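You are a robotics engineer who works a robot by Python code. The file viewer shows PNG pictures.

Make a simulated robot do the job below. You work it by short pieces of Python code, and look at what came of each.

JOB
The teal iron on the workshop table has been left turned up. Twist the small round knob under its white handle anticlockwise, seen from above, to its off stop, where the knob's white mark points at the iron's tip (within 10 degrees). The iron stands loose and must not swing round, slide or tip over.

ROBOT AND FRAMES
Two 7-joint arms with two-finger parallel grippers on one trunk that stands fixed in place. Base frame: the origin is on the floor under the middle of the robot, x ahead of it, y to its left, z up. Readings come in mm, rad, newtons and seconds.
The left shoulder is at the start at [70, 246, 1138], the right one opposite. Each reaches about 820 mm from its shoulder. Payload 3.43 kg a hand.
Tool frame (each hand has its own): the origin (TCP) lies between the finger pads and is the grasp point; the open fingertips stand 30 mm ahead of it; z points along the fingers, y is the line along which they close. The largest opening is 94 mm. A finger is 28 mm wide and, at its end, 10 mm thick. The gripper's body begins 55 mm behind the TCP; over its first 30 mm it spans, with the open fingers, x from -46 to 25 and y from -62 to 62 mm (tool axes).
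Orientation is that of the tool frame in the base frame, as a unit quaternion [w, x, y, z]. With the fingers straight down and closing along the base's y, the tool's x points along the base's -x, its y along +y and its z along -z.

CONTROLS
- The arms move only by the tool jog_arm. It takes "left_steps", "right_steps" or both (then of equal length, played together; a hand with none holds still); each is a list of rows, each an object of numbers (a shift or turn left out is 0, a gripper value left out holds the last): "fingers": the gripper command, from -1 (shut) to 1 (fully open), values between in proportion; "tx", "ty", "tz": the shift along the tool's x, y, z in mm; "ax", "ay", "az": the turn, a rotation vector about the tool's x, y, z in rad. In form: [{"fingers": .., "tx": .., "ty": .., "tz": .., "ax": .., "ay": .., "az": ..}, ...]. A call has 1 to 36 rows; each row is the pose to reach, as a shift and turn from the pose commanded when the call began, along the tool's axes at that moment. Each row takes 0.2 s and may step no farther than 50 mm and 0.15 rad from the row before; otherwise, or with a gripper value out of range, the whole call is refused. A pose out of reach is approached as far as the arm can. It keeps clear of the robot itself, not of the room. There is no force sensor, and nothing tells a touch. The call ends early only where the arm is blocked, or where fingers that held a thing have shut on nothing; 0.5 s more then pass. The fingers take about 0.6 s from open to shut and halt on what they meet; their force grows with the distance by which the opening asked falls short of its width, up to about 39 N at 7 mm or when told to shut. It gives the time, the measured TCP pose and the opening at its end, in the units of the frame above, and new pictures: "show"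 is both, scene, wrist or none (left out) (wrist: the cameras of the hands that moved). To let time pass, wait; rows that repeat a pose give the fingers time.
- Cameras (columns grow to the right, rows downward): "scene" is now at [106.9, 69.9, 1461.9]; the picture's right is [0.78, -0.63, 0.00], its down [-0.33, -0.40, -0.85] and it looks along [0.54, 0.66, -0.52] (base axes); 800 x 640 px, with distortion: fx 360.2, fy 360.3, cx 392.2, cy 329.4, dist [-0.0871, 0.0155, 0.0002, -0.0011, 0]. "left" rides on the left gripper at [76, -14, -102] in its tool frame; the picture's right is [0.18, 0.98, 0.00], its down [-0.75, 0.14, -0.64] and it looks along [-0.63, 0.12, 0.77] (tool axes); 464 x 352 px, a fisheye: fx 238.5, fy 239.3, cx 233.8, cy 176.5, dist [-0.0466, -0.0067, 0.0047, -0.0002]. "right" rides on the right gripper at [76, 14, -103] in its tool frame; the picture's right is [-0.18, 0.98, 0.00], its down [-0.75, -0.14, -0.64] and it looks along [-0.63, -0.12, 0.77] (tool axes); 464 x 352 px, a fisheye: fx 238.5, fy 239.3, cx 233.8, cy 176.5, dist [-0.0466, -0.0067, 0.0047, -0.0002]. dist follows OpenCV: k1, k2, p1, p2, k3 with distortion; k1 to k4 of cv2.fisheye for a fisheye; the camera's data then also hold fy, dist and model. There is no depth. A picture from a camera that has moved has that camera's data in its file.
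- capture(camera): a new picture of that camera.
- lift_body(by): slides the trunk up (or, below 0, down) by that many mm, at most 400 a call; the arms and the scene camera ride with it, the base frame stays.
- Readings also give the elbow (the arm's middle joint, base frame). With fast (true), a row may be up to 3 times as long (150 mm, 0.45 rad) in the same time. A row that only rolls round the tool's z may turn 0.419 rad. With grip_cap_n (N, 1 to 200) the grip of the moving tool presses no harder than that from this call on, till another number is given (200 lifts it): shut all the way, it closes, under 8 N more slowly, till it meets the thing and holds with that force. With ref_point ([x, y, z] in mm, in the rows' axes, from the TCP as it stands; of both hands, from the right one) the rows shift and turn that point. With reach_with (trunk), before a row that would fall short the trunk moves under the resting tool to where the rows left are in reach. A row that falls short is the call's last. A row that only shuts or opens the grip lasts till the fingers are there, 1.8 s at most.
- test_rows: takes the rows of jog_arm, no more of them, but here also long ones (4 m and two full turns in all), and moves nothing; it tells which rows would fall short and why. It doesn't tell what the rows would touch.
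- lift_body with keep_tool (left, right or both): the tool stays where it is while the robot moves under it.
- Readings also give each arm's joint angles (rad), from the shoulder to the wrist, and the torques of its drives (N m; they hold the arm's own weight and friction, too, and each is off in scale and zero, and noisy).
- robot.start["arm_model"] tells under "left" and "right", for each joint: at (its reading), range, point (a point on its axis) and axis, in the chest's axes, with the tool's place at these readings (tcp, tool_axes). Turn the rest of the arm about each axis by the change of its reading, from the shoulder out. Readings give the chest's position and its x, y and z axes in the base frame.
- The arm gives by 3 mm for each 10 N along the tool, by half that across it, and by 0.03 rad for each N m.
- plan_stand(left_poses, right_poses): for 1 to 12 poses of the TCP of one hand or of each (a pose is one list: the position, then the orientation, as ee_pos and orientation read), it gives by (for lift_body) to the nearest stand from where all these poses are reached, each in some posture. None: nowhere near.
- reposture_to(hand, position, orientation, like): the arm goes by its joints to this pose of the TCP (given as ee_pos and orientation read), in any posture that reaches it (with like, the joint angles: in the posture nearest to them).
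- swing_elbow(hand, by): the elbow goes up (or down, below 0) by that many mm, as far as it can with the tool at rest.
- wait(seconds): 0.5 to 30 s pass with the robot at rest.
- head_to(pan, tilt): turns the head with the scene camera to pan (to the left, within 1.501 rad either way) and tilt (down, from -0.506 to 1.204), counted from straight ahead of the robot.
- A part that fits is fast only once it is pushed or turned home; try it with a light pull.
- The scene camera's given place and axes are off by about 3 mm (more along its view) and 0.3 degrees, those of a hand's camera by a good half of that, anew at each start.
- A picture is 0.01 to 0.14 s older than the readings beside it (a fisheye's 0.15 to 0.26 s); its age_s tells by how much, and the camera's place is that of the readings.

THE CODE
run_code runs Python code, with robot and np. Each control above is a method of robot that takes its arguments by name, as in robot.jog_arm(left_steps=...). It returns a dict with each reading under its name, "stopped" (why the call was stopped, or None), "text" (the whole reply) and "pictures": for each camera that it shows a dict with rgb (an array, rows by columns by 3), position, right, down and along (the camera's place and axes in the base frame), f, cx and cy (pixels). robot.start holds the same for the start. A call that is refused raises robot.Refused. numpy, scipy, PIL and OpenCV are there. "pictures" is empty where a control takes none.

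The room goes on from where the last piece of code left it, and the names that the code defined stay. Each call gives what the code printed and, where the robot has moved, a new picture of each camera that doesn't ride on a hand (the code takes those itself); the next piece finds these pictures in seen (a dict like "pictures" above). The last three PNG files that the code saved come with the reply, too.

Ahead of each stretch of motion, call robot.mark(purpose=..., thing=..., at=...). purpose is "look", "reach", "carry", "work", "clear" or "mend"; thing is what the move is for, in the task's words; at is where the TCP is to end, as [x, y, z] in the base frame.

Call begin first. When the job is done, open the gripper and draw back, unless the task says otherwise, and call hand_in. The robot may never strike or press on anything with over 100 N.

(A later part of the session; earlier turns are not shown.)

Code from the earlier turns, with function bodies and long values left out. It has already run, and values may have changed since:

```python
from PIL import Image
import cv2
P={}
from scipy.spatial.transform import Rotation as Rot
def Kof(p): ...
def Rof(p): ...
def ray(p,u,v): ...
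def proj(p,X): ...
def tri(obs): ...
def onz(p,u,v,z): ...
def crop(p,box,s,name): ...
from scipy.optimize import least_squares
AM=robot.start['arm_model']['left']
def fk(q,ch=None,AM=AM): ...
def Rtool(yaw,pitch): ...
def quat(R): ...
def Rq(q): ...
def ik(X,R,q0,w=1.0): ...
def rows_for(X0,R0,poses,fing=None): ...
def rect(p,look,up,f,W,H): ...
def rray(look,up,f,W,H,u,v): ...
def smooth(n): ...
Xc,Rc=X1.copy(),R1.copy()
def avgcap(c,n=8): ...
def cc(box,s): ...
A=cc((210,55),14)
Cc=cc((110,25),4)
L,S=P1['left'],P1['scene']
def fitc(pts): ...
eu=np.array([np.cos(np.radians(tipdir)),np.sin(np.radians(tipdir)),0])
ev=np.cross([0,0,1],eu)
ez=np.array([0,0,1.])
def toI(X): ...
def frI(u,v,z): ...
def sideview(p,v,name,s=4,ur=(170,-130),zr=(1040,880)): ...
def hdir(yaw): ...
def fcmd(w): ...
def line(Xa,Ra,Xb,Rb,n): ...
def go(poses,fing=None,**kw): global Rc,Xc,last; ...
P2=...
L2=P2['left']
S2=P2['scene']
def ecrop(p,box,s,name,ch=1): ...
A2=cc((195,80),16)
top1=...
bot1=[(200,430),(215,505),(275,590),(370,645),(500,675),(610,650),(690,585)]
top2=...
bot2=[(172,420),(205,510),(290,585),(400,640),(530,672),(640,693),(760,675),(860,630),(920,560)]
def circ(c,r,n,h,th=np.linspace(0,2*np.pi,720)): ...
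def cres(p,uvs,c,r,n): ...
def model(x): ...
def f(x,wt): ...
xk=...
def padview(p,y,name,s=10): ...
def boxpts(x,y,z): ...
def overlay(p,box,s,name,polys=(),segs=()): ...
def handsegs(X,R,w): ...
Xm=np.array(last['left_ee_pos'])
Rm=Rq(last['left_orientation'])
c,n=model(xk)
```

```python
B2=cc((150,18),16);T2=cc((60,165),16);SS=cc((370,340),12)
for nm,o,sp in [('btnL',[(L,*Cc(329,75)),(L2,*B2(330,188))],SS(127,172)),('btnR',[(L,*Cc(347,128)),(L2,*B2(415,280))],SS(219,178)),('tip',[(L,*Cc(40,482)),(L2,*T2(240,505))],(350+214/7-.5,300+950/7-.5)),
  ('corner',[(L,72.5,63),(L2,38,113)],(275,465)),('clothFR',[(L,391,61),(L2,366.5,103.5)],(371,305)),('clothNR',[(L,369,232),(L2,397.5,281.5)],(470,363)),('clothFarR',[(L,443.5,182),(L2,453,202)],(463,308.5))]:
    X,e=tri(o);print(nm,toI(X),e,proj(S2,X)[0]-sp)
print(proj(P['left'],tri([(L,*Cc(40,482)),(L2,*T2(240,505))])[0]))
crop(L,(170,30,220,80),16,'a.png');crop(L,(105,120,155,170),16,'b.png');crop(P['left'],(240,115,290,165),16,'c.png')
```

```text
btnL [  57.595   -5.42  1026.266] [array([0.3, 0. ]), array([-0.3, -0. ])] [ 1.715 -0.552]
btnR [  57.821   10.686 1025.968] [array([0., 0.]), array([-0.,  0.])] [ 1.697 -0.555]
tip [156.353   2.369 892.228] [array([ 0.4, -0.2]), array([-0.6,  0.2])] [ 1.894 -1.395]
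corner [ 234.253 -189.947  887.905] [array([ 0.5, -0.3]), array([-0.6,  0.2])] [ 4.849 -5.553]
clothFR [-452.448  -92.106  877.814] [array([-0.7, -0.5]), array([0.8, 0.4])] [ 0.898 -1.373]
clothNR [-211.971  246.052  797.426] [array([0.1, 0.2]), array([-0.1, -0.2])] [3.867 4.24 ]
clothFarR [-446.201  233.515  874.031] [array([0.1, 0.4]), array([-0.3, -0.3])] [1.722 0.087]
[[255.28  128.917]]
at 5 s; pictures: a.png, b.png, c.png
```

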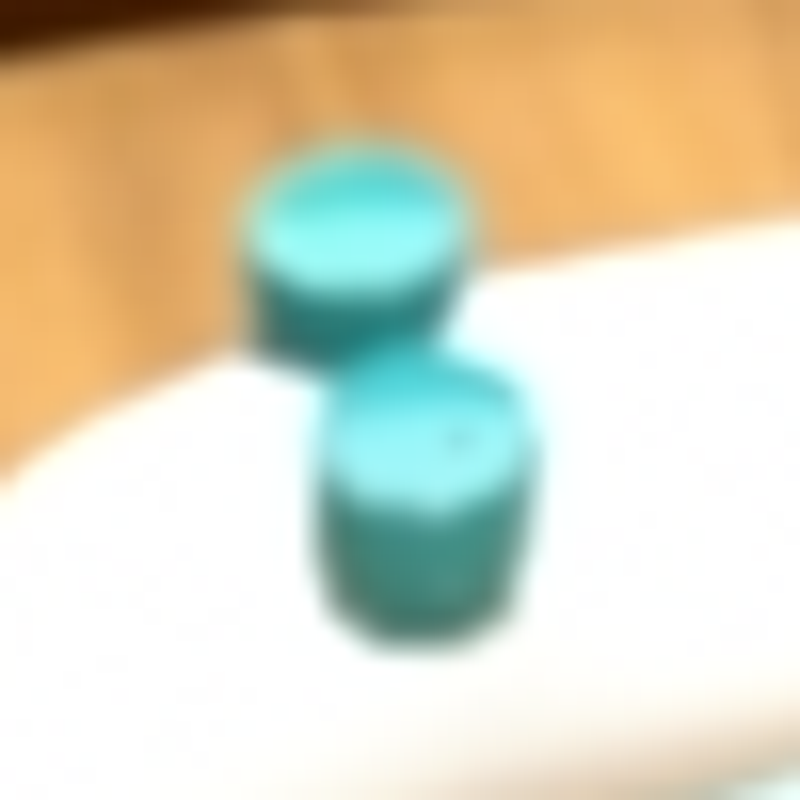

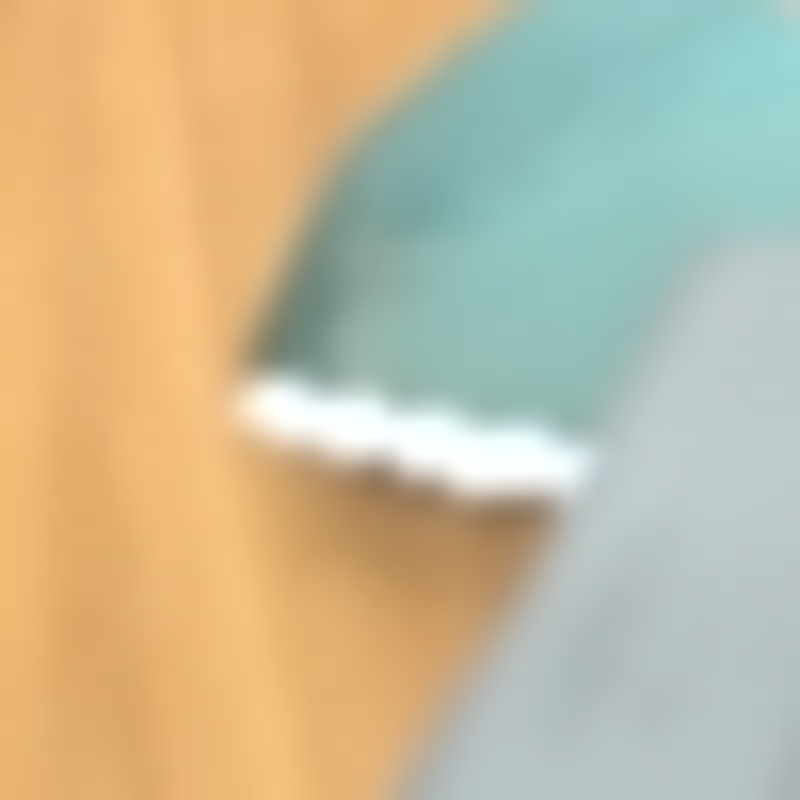

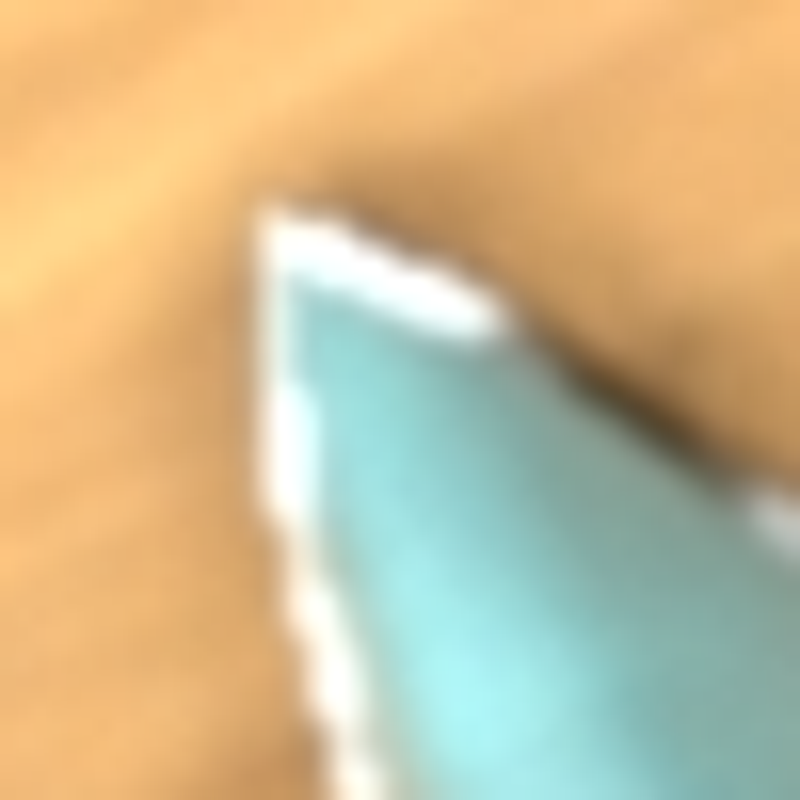

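```python
for z in (964,965,966):
    a_,b_=onz(L2,*A2(515,242),z),onz(L2,*A2(447,175),z);d=b_-a_;print(toI(a_),toI(b_),np.degrees(np.arctan2(d[1],d[0])))
Kk=frI(2.6,2.6,0.)
def grip(yaw,zb,over=5,pitch=1.5,K=None,back=0):
    K=Kk if K is None else K
    R=Rtool(yaw,pitch);tipb=np.array([K[0],K[1],zb])+hdir(yaw)*(over-back)
    return tipb-R@np.array([-14,0,28.]),R
for yaw in (120,122,124,126,128,130,132):
    ps=[list(map(float,np.r_[g[0],quat(g[1])])) for g in (grip(106,958),grip(yaw,958))]
    r=robot.plan_stand(left_poses=ps);print(yaw,r['text'])
print(robot.test_rows(left_steps=rows_for(Xc,Rc,[grip(y,958) for y in range(106,134)]))['text'])
for dz in (0,-80,-130,-160):
    chest=np.array([-.3,-.3,1138.6+dz]);q=np.array(last['left_joint angles'])
    for yaw in (106,118,124,127,129,131):
        q,e=ik(*grip(yaw,958),q);pts=fk(q)[2]
        Rr=np.eye(3)
        for i in range(5): Rr=Rr@Rot.from_rotvec(np.array(AM['axis'][i])*(q[i]-AM['at'][i])).as_matrix()
        print(dz,yaw,q,round(e,1),pts[3],Rr@AM['axis'][5])
```

```text
[  1.574  -7.753 964.   ] [  2.007 -15.814 964.   ] 139.77545290551578
[  2.538  -6.155 965.   ] [  2.967 -14.136 965.   ] 139.77545290551558
[  3.503  -4.557 966.   ] [  3.927 -12.458 966.   ] 139.77545290551578
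120 by: -100.0
122 by: -200.0
124 by: None
126 by: None
128 by: None
130 by: None
132 by: None
left hand would fall short: row 23, 24, 25, 26, 27, 28 (row 23: the arm is stretched; short by 3.0 mm and 0.035 rad; no clear posture reaches the last pose from here; it does with the tool turned by [0.017, -0.017, -0.524] rad about the base axes; with reach_with the robot looks for a place from which the rows are in reach)
0 106 [ 1.677 -0.188 -0.836  1.135 -0.333 -1.359 -0.559] 0.0 [ 358.586  213.183 1149.616] [-0.564 -0.695 -0.446]
0 118 [ 1.585 -0.013 -0.793  0.768 -0.097 -1.776 -0.522] 0.0 [ 359.621  263.278 1122.029] [-0.423 -0.804 -0.419]
0 124 [ 1.479  0.128 -0.746  0.445  0.053 -2.081 -0.454] 0.0 [ 350.973  302.779 1090.978] [-0.36  -0.858 -0.367]
0 127 [ 1.385  0.228 -0.682  0.192  0.141 -2.295 -0.392] 4.5 [ 338.312  329.535 1064.695] [-0.339 -0.886 -0.317]
0 129 [ 1.389  0.234 -0.651  0.191  0.146 -2.335 -0.363] 10.2 [ 338.202  330.523 1065.422] [-0.324 -0.9   -0.292]
0 131 [ 1.395  0.241 -0.609  0.191  0.142 -2.376 -0.33 ] 16.0 [ 338.113  331.488 1066.221] [-0.308 -0.914 -0.264]
-80 106 [ 1.857 -0.237 -0.851  1.253 -0.379 -1.322 -0.668] 0.0 [ 350.092  199.468 1120.945] [-0.511 -0.681 -0.523]
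-80 118 [ 1.768 -0.082 -0.833  0.93  -0.146 -1.714 -0.633] 0.0 [ 358.209  243.94  1096.084] [-0.376 -0.781 -0.499]
-80 124 [ 1.698  0.02  -0.821  0.708 -0.012 -1.955 -0.58 ] 0.0 [ 358.836  273.442 1075.27 ] [-0.314 -0.83  -0.461]
-80 127 [ 1.646  0.089 -0.808  0.555  0.071 -2.108 -0.536] 0.0 [ 356.784  292.916 1059.885] [-0.287 -0.857 -0.429]
-80 129 [ 1.592  0.155 -0.787  0.4    0.143 -2.249 -0.491] 0.0 [ 352.76   311.333 1043.83 ] [-0.272 -0.877 -0.395]
-80 131 [ 1.515  0.241 -0.734  0.192  0.223 -2.434 -0.422] 2.9 [ 344.391  334.103 1021.446] [-0.266 -0.901 -0.341]
-130 106 [ 1.959 -0.253 -0.86   1.285 -0.399 -1.318 -0.745] 0.0 [ 341.546  195.1   1099.1  ] [-0.47  -0.671 -0.574]
-130 118 [ 1.864 -0.104 -0.853  0.972 -0.169 -1.706 -0.705] 0.0 [ 353.121  237.978 1073.9  ] [-0.341 -0.764 -0.548]
-130 124 [ 1.795 -0.007 -0.849  0.763 -0.038 -1.938 -0.653] 0.0 [ 356.341  266.061 1054.149] [-0.283 -0.81  -0.513]
-130 127 [ 1.75   0.055 -0.843  0.628  0.04  -2.079 -0.614] 0.0 [ 356.362  283.825 1040.608] [-0.257 -0.836 -0.485]
-130 129 [ 1.71   0.108 -0.833  0.51   0.103 -2.195 -0.577] 0.0 [ 355.073  298.813 1028.47 ] [-0.242 -0.855 -0.459]
-130 131 [ 1.639  0.194 -0.803  0.309  0.193 -2.374 -0.514] 0.0 [ 350.303  322.607 1007.266] [-0.234 -0.88  -0.413]
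-160 106 [ 2.016 -0.257 -0.865  1.291 -0.407 -1.322 -0.794] 0.0 [ 335.706  193.922 1084.5  ] [-0.441 -0.664 -0.604]
-160 118 [ 1.916 -0.11  -0.864  0.979 -0.18  -1.71  -0.749] 0.0 [ 349.253  236.322 1058.709] [-0.318 -0.753 -0.576]
-160 124 [ 1.846 -0.014 -0.864  0.772 -0.051 -1.941 -0.697] 0.0 [ 353.719  264.232 1038.978] [-0.263 -0.798 -0.543]
-160 127 [ 1.801  0.047 -0.859  0.639  0.027 -2.079 -0.658] 0.0 [ 354.544  281.846 1025.646] [-0.238 -0.823 -0.516]
-160 129 [ 1.762  0.099 -0.851  0.525  0.088 -2.192 -0.622] 0.0 [ 353.992  296.568 1013.912] [-0.224 -0.842 -0.492]
-160 131 [ 1.7    0.178 -0.828  0.344  0.172 -2.356 -0.566] 0.0 [350.92  318.53  994.987] [-0.216 -0.866 -0.451]
at 5 s; pictures: scene
```

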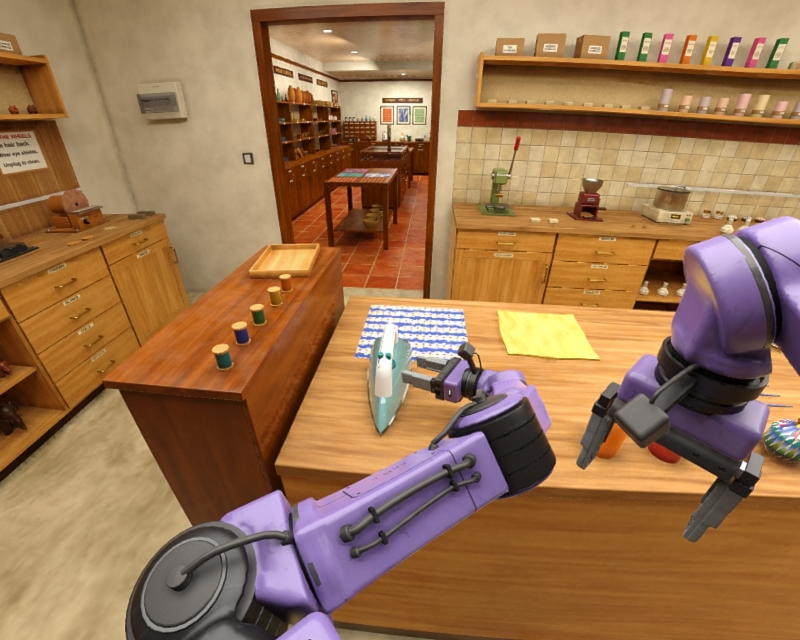

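```python
robot.mark(purpose='reach',thing='knob of the teal iron',at=[float(v) for v in Xc])
r=robot.lift_body(by=-130,keep_tool='left');print(r['text']);last=r
chest=np.array(r['chest position'])
print(np.array(r['left_ee_pos'])-Xc,np.degrees(Rot.from_matrix(Rq(r['left_orientation'])@Rc.T).as_rotvec()))
print(robot.test_rows(left_steps=rows_for(Xc,Rc,[grip(y,958) for y in range(104,136)]))['text'])
P3={c:avgcap(c) for c in ['scene','left','right']}
crop(P3['left'],(0,0,464,352),2,'a.png');crop(P3['right'],(0,0,464,352),2,'b.png')
```

```text
time_s: 8.3
left_ee_pos: [553.4, 515.0, 975.1]
left_orientation: [-0.53, 0.445, 0.61, 0.386]
left_gripper_width: 55.0
left_joint angles: [2.004, -0.312, -0.791, 1.204, -0.194, -1.492, -0.787]
left_joint torques: [19.32, 0.37, -6.56, -4.59, -0.68, -0.44, -0.01]
left_elbow: [337.0, 180.5, 1110.3]
right_ee_pos: [418.7, 72.7, 1053.3]
right_orientation: [0.0, 0.0, 1.0, 0.0]
right_gripper_width: 94.0
right_joint angles: [2.475, 0.014, 1.196, 1.339, 1.93, 1.866, -2.609]
right_joint torques: [10.83, 5.73, 5.12, -6.28, 0.05, -0.06, 0.02]
right_elbow: [259.1, -221.9, 1228.1]
trunk travel left (down, up): [-588.0, 252.0]
chest position: [0.4, -0.6, 1008.4]
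chest axes: [[1.0, 0.0, -0.0002], [0.0, 1.0, -0.0001], [0.0002, 0.0001, 1.0]]
head pan, tilt: [0.887, 0.546]
[0.17  0.897 0.1  ] [-0.072  0.024 -0.183]
left hand would fall short: row 31, 32 (row 31: the arm is stretched; short by 3.0 mm and 0.035 rad; no clear posture reaches the last pose from here; it does with the tool turned by [0.262, 0.262, -0.367] rad about the base axes; with reach_with the robot looks for a place from which the rows are in reach)
at 8 s; pictures: scene, a.png, b.png
```

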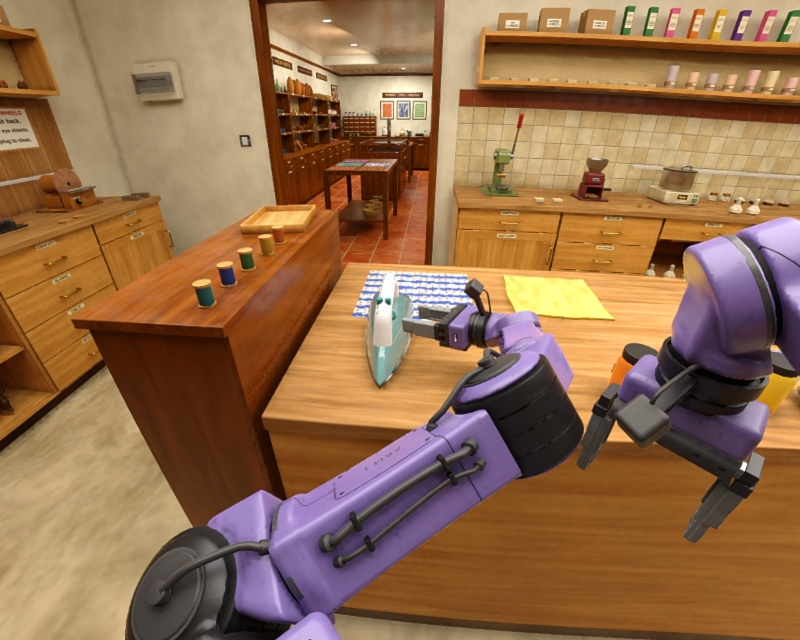

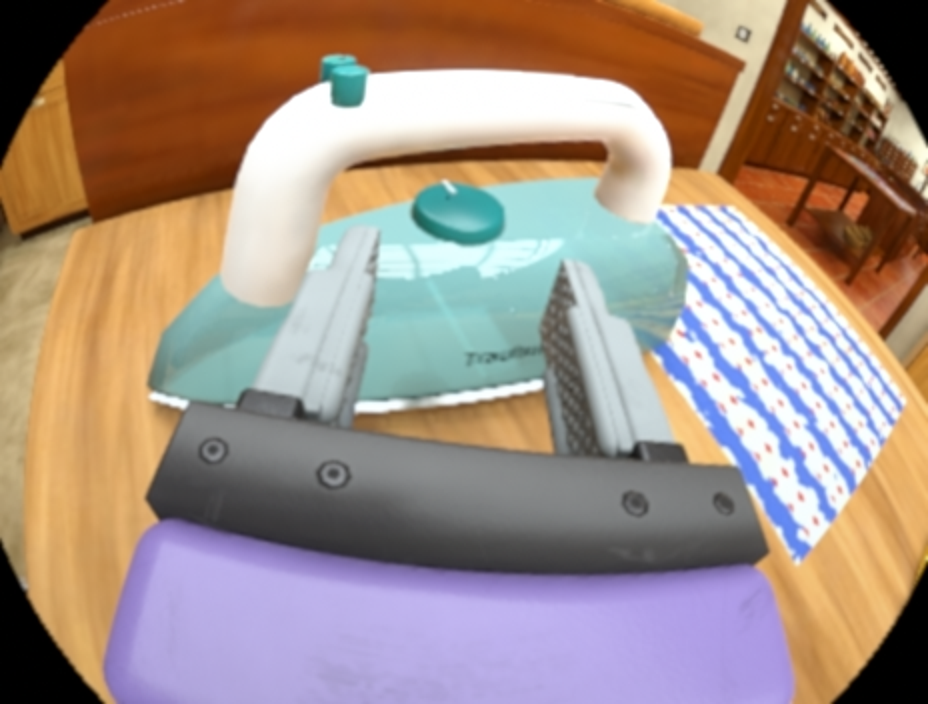

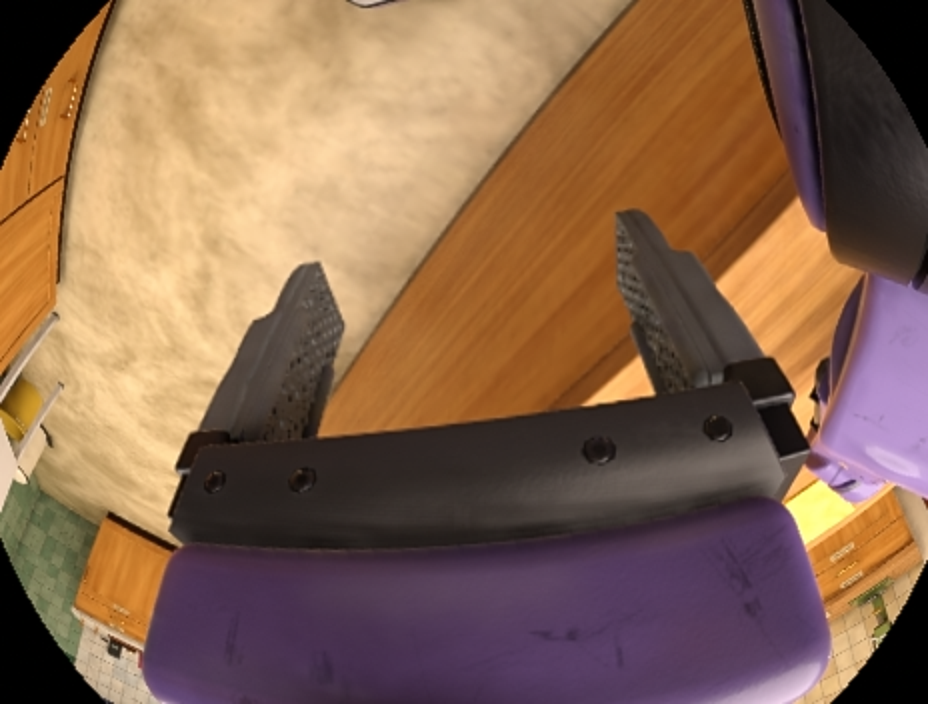

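```python
Xg,Rg=grip(107,958.5,back=33)
robot.mark(purpose='reach',thing='knob of the teal iron',at=[float(v) for v in Xg])
go(line(Xc,Rc,Xg,Rg,5),fcmd(48))
P4={c:avgcap(c) for c in ['scene','left']}
L4,S4=P4['left'],P4['scene']
Xm=np.array(last['left_ee_pos']);Rm=Rq(last['left_orientation'])
c,n=model(xk)
overlay(L4,(80,10,360,240),4,'a.png',[circ(c,xk[3],n,0),circ(c,xk[4],n,-xk[5])])
overlay(S4,(360,280,450,360),12,'b.png',[circ(c,xk[3],n,0),circ(c,xk[4],n,-xk[5])],handsegs(Xm,Rm,last['left_gripper_width']))
sideview(L4,2.5,'c.png')
```

```text
stopped None t 9.7 pos [542.0, 545.0, 973.3] err [0.828 0.269 0.072] rot err deg [ 0.059 -0.053  0.315] w 48.1
[2.004, -0.244, -0.737, 1.244, -0.407, -1.485, -0.663] [18.82, -0.64, -6.56, -4.73, -0.69, -0.5, 0.0] [338.4, 197.3, 1108.1] [0.5, -0.5, 1008.2]
at 10 s; pictures: scene, a.png, b.png, c.png
```

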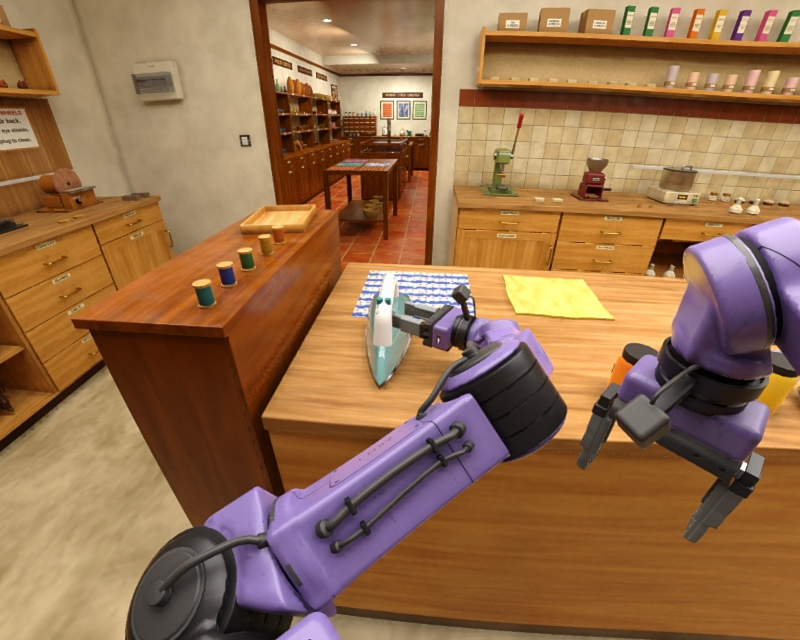

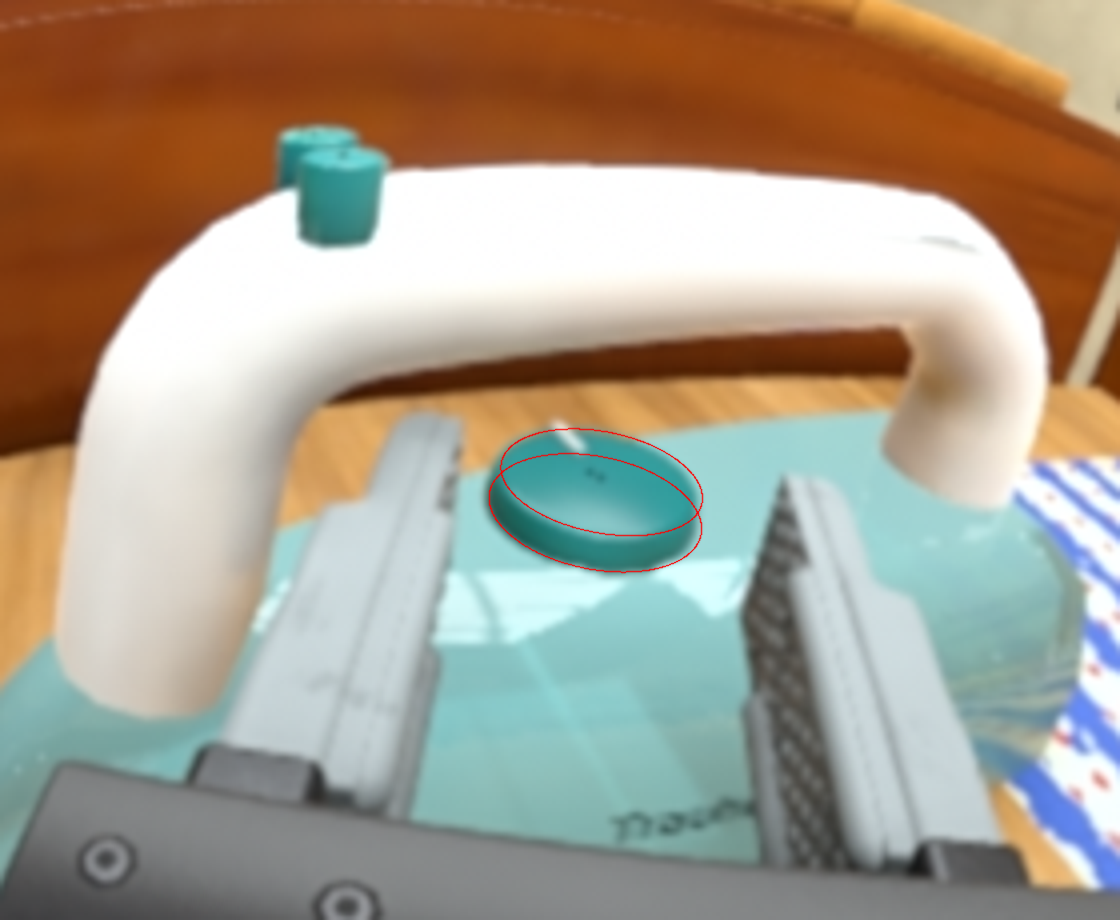

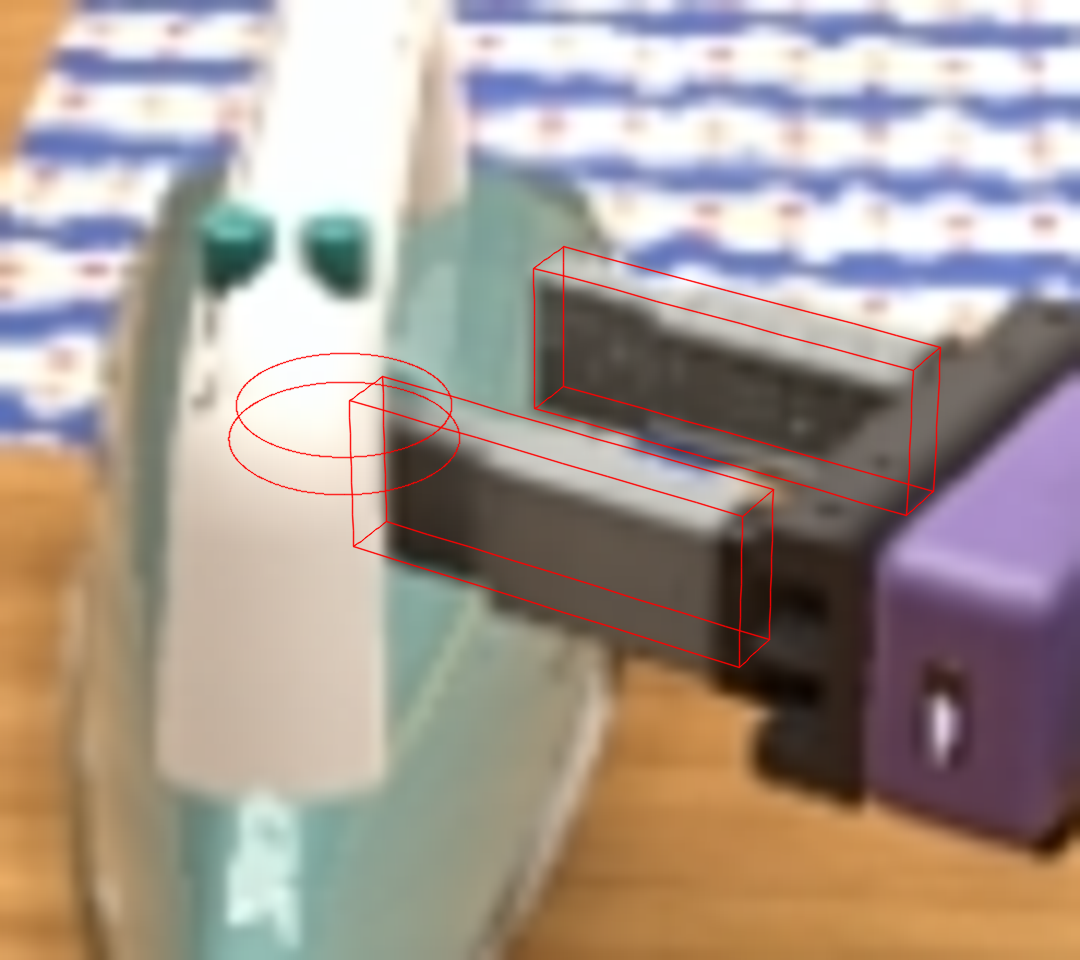

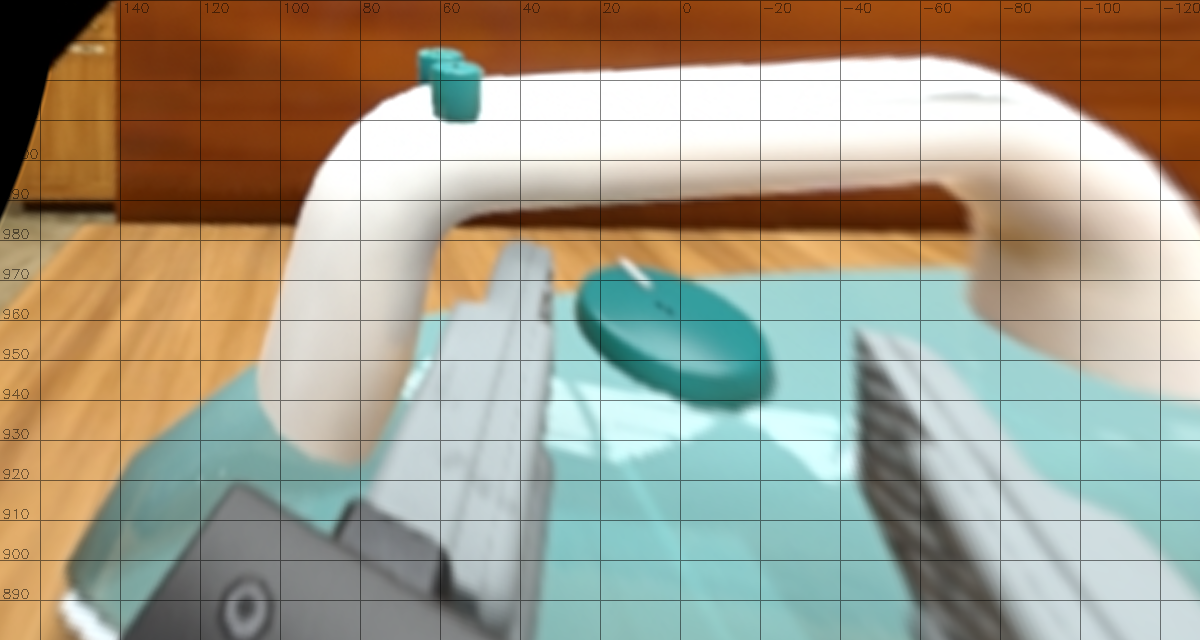

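```python
A4=cc((80,10),4)
def ontool(p,u,v,x):
    d=Rm.T@ray(p,u,v);o=Rm.T@(p['position']-Xm);return o+d*(x-o[0])/d[0]
for nm,uv,x in [('tipouter',(405,415),14),('tipinner',(462,420),14),('step',(328,506),14),('base',(225,740),14),('carr',(203,745),14),('carr',(203,745),17),('rail',(62,762),20),('rail',(62,762),24),('Rtipinner',(786,478),14),('Rstep',(915,597),14)]:
    print(nm,ontool(L4,*A4(*uv),x))
# post: silhouette rays at several heights
for uv in [(283,470),(272,540),(255,610),(235,680),(312,408),(350,382),(75,480),(62,570),(57,640),(90,395)]:
    d=ray(L4,*A4(*uv));o=toI(L4['position']);d=np.array([d@eu,d@ev,d[2]]);X=o+d*(2.5-o[1])/d[1]
    print(uv,X,'dir',np.degrees(np.arctan2(-d[0],-d[1])).round(1))
Kk=frI(3.2,3.0,0.)
for yaw in (106,108):
    X,R=grip(yaw,958.2,over=4,pitch=1)
    print(yaw)
    for pt in [(14,-40.5,5),(14,-40.5,-15),(14,-40.5,-38),(14,-44,-40),(14,-62,-52),(-25,-62,-52),(-46,-62,-55)]: print(pt,toI(X+R@np.array(pt)))
```

```text
tipouter [ 14.    -33.439  22.49 ]
tipinner [ 14.    -25.028  23.291]
step [ 14.    -37.846  -5.134]
base [ 14.    -37.702 -45.871]
carr [ 14.    -39.543 -46.926]
carr [ 17.    -38.268 -49.664]
rail [ 20.    -48.448 -57.03 ]
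rail [ 24.    -45.919 -60.346]
Rtipinner [14.    23.693 21.917]
Rstep [14.    37.664 -4.799]
(283, 470) [ 63.126   2.5   972.715] dir 12.0
(272, 540) [ 65.252   2.5   959.558] dir 11.1
(255, 610) [ 68.945   2.5   945.521] dir 9.5
(235, 680) [ 73.9     2.5   930.272] dir 7.4
(312, 408) [ 58.441   2.5   983.169] dir 13.9
(350, 382) [ 52.395   2.5   986.915] dir 16.4
(75, 480) [ 97.117   2.5   977.572] dir -2.8
(62, 570) [101.749   2.5   961.79 ] dir -4.8
(57, 640) [105.284   2.5   948.065] dir -6.4
(90, 395) [ 93.237   2.5   991.208] dir -1.1
106
(14, -40.5, 5) [ 47.473  -1.763 986.597]
(14, -40.5, -15) [ 57.682  15.431 986.946]
(14, -40.5, -38) [ 69.423  35.205 987.348]
(14, -44, -40) [ 73.453  35.138 987.382]
(14, -62, -52) [ 95.056  36.264 987.592]
(-25, -62, -52) [ 95.404  36.85  948.598]
(-46, -62, -55) [ 97.122  39.744 927.653]
108
(14, -40.5, 5) [ 47.612  -0.215 986.597]
(14, -40.5, -15) [ 57.215  17.325 986.946]
(14, -40.5, -38) [ 68.259  37.497 987.348]
(14, -44, -40) [ 72.289  37.57  987.382]
(14, -62, -52) [ 93.84   39.45  987.592]
(-25, -62, -52) [ 94.166  40.047 948.598]
(-46, -62, -55) [ 95.783  42.999 927.653]
at 10 s; pictures: none, as the robot has not moved
```

```python
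bias=np.array([0.7,0.5,0.])
def G(yaw,zb=958.2,over=7,back=0,pitch=1.0,roll=1.5):
    R=Rtool(yaw,pitch)@Rot.from_rotvec([0,0,-np.radians(roll)]).as_matrix()
    tipb=np.array([Kk[0],Kk[1],zb])+hdir(yaw)*(over-back)
    return tipb-R@np.array([-14,0,28.])-bias,R
X,R=G(106.5);print(toI(X+bias+R@np.array([-14,20,21])),toI(X+bias+R@np.array([-14,-20,21])))
def look(tag=None):
    global Xm,Rm
    Pn={c:avgcap(c,6) for c in ['scene','left']}
    Xm=np.array(last['left_ee_pos']);Rm=Rq(last['left_orientation']);Pn['X']=Xm;Pn['R']=Rm
    c,n=model(xk)
    btn=[circ(frI(57.6,-5.4,1026.2),5.3,ez,0),circ(frI(57.8,10.7,1026.),5.3,ez,0),circ(frI(156.4,2.4,892.2),1.5,ez,0)]
    overlay(Pn['left'],(20,10,380,300),3,'a.png',[circ(c,xk[3],n,0),circ(c,xk[4],n,-xk[5])]+btn)
    topview(Pn['left'],'b.png')
    a=Image.fromarray(np.hstack([S4['rgb'][265:395,350:430],Pn['scene']['rgb'][265:395,350:430]]));a.resize((a.width*7,a.height*7),Image.BICUBIC).save('c.png')
    z=Rm[:,2];print('yaw',np.degrees(np.arctan2(z[1],z[0])),'pad bottom centre',toI(Xm+Rm@np.array([-14,0,21])))
    return Pn
def topview(p,name,z=965.3,s=12,h=30):
    U,V=np.meshgrid(np.arange(h,-h,-1/s)+3.3,np.arange(-h,h,1/s)+3.3)
    m=proj(p,frI(U.ravel(),V.ravel(),0*U.ravel()+z)).reshape(*U.shape,2).astype(np.float32)
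    im=cv2.remap(p['rgb'],m[...,0],m[...,1],cv2.INTER_CUBIC);raw=im.copy();ov=im.copy();o=h*s
    for a in range(0,360,10):
        d=np.array([-np.cos(np.radians(a)),-np.sin(np.radians(a))])
        cv2.line(ov,tuple((o+d*s*(0 if a%90==0 else 22)).astype(int).tolist()),tuple((o+d*s*26).astype(int).tolist()),(255,0,0),1,cv2.LINE_AA)
    Image.fromarray(cv2.addWeighted(im,.4,ov,.6,0)).save(name);return raw,U,V
assert toI(X+R@np.array([-14,20,21]))[2]>toI(X+R@np.array([-14,-20,21]))[2]
robot.mark(purpose='reach',thing='knob of the teal iron',at=[float(v) for v in X])
go(line(Xc,Rc,X,R,6))
P5=look()
```

```text
[-14.085  13.048 958.846] [ 20.484  -7.05  957.799]
stopped None t 11.5 pos [531.8, 576.4, 971.5] err [ 2.169 -0.313 -1.182] rot err deg [ 0.083  0.035 -0.057] w 48.1
[1.998, -0.206, -0.773, 1.276, -0.48, -1.384, -0.651] [18.38, -0.36, -6.21, -4.63, -0.54, -0.42, -0.05] [342.7, 206.1, 1107.8] [0.3, -0.6, 1008.2]
yaw 106.44296845404678 pad bottom centre [  2.757   4.616 957.173]
at 12 s; pictures: scene, a.png, b.png, c.png
```

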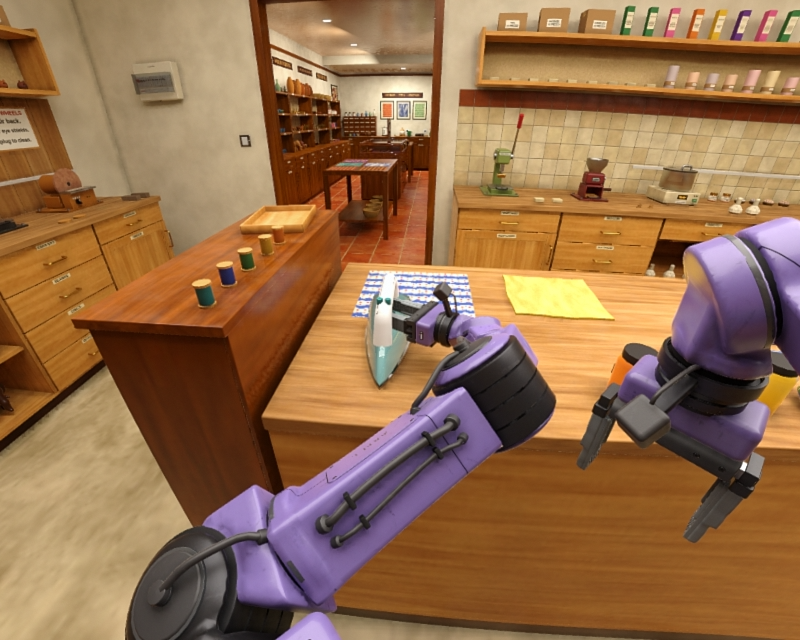

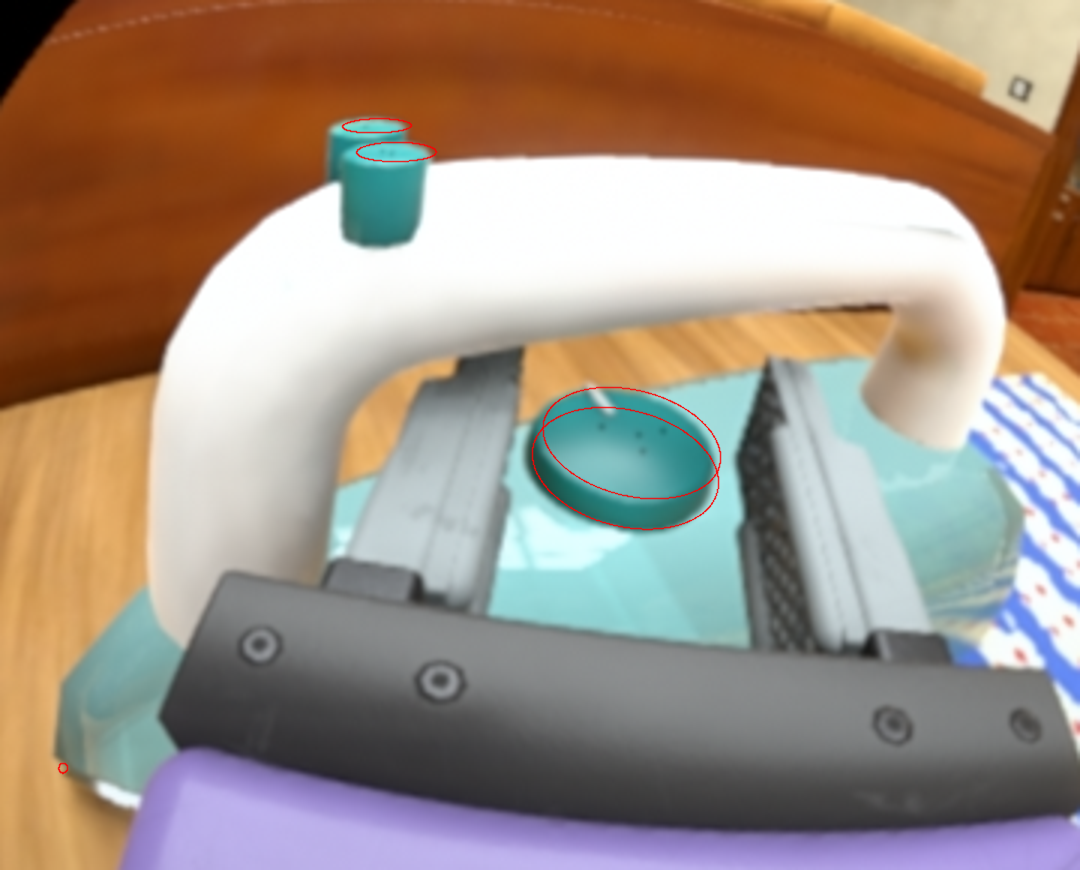

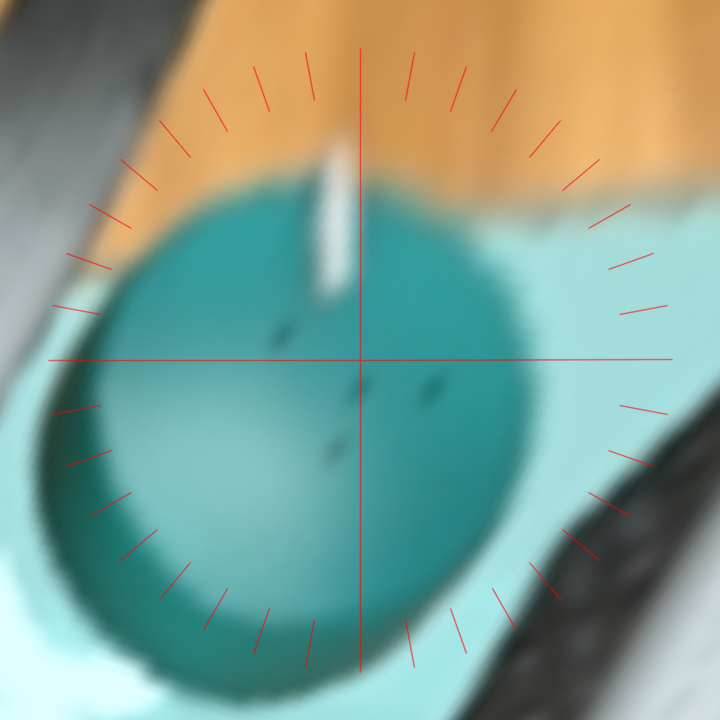

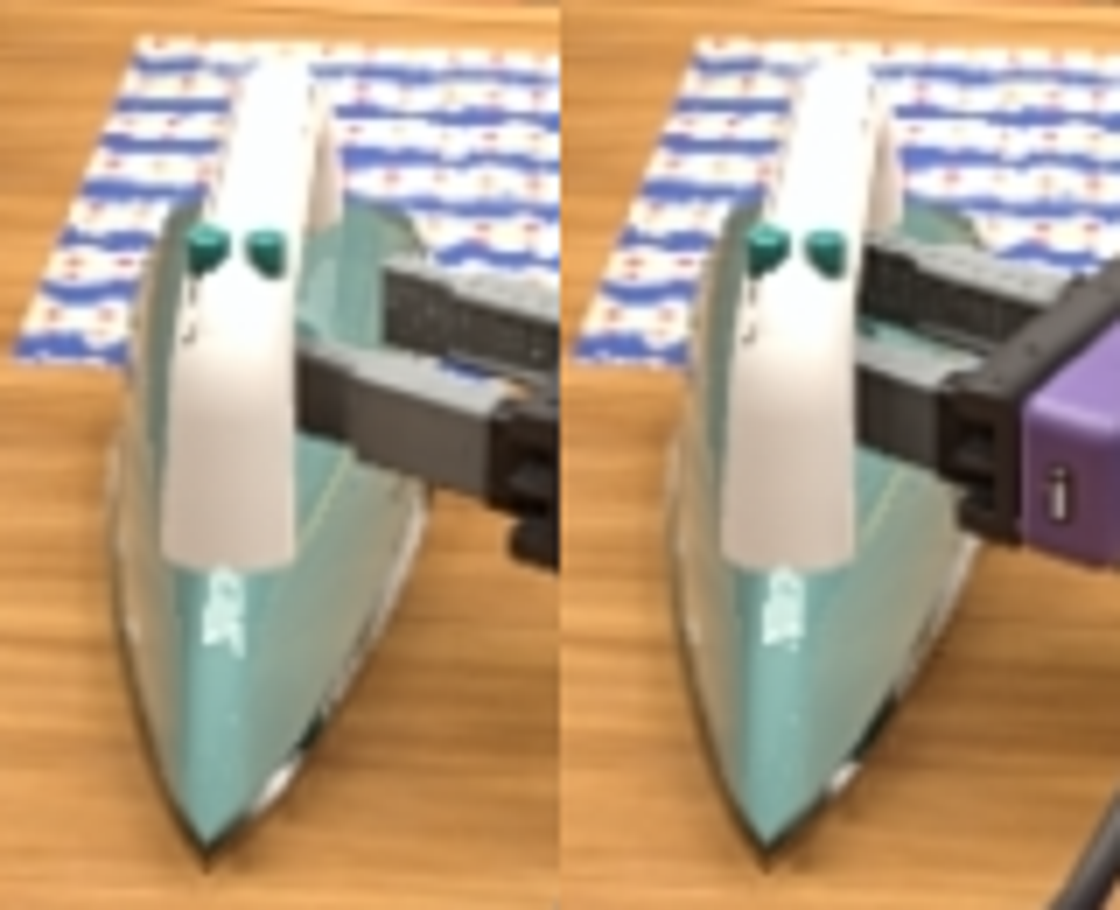

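```python
from scipy.ndimage import map_coordinates,gaussian_filter1d
def sil(p,c):
    th=np.linspace(0,2*np.pi,240)
    pts=np.vstack([proj(p,circ(c,xk[3],ez,0,th)),proj(p,circ(c,xk[4],ez,-xk[5],th))]).astype(np.float32)
    return cv2.convexHull(pts)[:,0]
def knobfit(p,c0,fixz=False):
    c=c0.copy()
    for it in range(2):
        h=sil(p,c);cen=h.mean(0);E=[]
        for i in range(0,len(h),3):
            t=h[(i+2)%len(h)]-h[i-2];nn=np.array([t[1],-t[0]]);nn/=np.linalg.norm(nn)
            if nn@(h[i]-cen)<0: nn=-nn
            s=np.arange(-4,4.01,.2);q=h[i]+s[:,None]*nn
            v=map_coordinates(p['flt'][...,0]**1.5,[q[:,1],q[:,0]],order=3);g=np.gradient(gaussian_filter1d(v,2));k=g.argmax()
            if 2<k<len(s)-3: E.append(q[k])
        f=lambda y:[cv2.pointPolygonTest(sil(p,np.r_[y[:2],c0[2] if fixz else y[2]]),(float(a),float(b)),True) for a,b in E]
        s_=least_squares(f,c,diff_step=2e-4,loss='soft_l1',f_scale=.4);c=s_.x
        if fixz: c[2]=c0[2]
    return c,np.std(s_.fun)
c0=model(xk)[0]
for p in (L2,P3['left'],L4,P5['left']):
    a,e=knobfit(p,c0);b,e2=knobfit(p,c0,True);print(toI(a),round(e,2),toI(b),round(e2,2))
print('in tool',Rm.T@(a-Xm),Rm.T@(b-Xm))
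def markang(p,c):
    s=8;U,V=np.meshgrid(np.arange(-24,24,1/s),np.arange(-24,24,1/s));ci=toI(c)
    m=proj(p,frI(U.ravel()+ci[0],V.ravel()+ci[1],0*U.ravel()+ci[2]+2.2)).reshape(*U.shape,2).astype(np.float32)
    im=cv2.remap(p['flt'].astype(np.float32),m[...,0],m[...,1],cv2.INTER_CUBIC).min(2)
    rr=np.hypot(U,V);msk=(rr>6)&(rr<15)&(V<4);k=np.argmax(np.where(msk,im,0));pk=im.ravel()[k]
    n_,lab=cv2.connectedComponents(((im>pk-45)&(rr<20)).astype(np.uint8));w=(lab==lab.ravel()[k])*(im-pk+45)
    mu=np.array([(w*U).sum(),(w*V).sum()])/w.sum();D=np.stack([U-mu[0],V-mu[1]],-1).reshape(-1,2);ev_,vec=np.linalg.eigh((D*w.reshape(-1,1)).T@D/w.sum());d=vec[:,1]*np.sign(vec[:,1]@mu)
    return dict(by_centroid=round(np.degrees(np.arctan2(-mu[1],mu[0])),1),by_axis=round(np.degrees(np.arctan2(-d[1],d[0])),1),r=round(np.hypot(*mu),1),sd=np.sqrt(ev_))
print(markang(P5['left'],b))
```

```text
[  3.227   3.192 963.206] 0.49 [  3.298   3.299 963.289] 0.49
[  3.559   3.295 962.762] 0.5 [  3.998   4.002 963.289] 0.49
[  3.677   2.901 962.447] 0.54 [  4.414   3.997 963.289] 0.45
[  4.996   3.691 962.881] 0.48 [  5.319   4.118 963.289] 0.46
in tool [-8.237 -2.251 20.58 ] [-7.836 -2.305 20.042]
{'by_centroid': np.float64(89.6), 'by_axis': np.float64(92.0), 'r': np.float64(12.5), 'sd': array([0.472, 2.419])}
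at 12 s; pictures: none, as the robot has not moved
```

```python
Kk=Xc+Rc@np.array([-14,-1.9,21.]);bias=np.zeros(3);ZB=958.6
print(toI(Kk))
def ease(n):
    s=np.linspace(0,1,n+1)[1:];return 0.25*s+0.75*(3*s**2-2*s**3)
y0,y1=106.5,129.0
poses=[G(y0,ZB),G(y0,ZB)]+[G(y0+(y1-y0)*s,ZB) for s in ease(10)]
print(robot.test_rows(left_steps=rows_for(Xc,Rc,poses))['text'])
robot.mark(purpose='work',thing='knob of the teal iron',at=[float(v) for v in poses[-1][0]])
go(poses,[fcmd(48)]+[-1]*11,grip_cap_n=12)
def meas(Pn):
    a,e=knobfit(Pn['left'],c0);b,_=knobfit(Pn['left'],np.r_[a[:2],962.9],True)
    print('knob',toI(a),toI(b),round(e,2),'tool',Rm.T@(a-Xm),Rm.T@(b-Xm),markang(Pn['left'],b));return b
P6=look();meas(P6)
```

```text
[  5.685   1.878 958.272]
every row is in reach
stopped None t 14.9 pos [535.5, 579.1, 971.4] err [ 0.458 -0.717 -1.682] rot err deg [-0.242  0.126 -0.153] w 40.5
[1.749, 0.091, -0.782, 0.585, 0.031, -2.166, -0.538] [20.35, 0.62, -4.62, -4.96, -0.94, -0.36, -0.07] [355.8, 291.7, 1040.4] [0.4, -0.9, 1008.3]
yaw 128.8520665313611 pad bottom centre [  5.904   2.729 956.999]
knob [  7.396   3.689 963.133] [  7.338   3.414 962.9  ] 0.84 tool [-7.862 -1.213 19.726] [-8.09  -1.198 20.011] {'by_centroid': np.float64(66.6), 'by_axis': np.float64(68.9), 'r': np.float64(13.3), 'sd': array([0.479, 2.911])}
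at 15 s; pictures: scene, a.png, b.png, c.png
```

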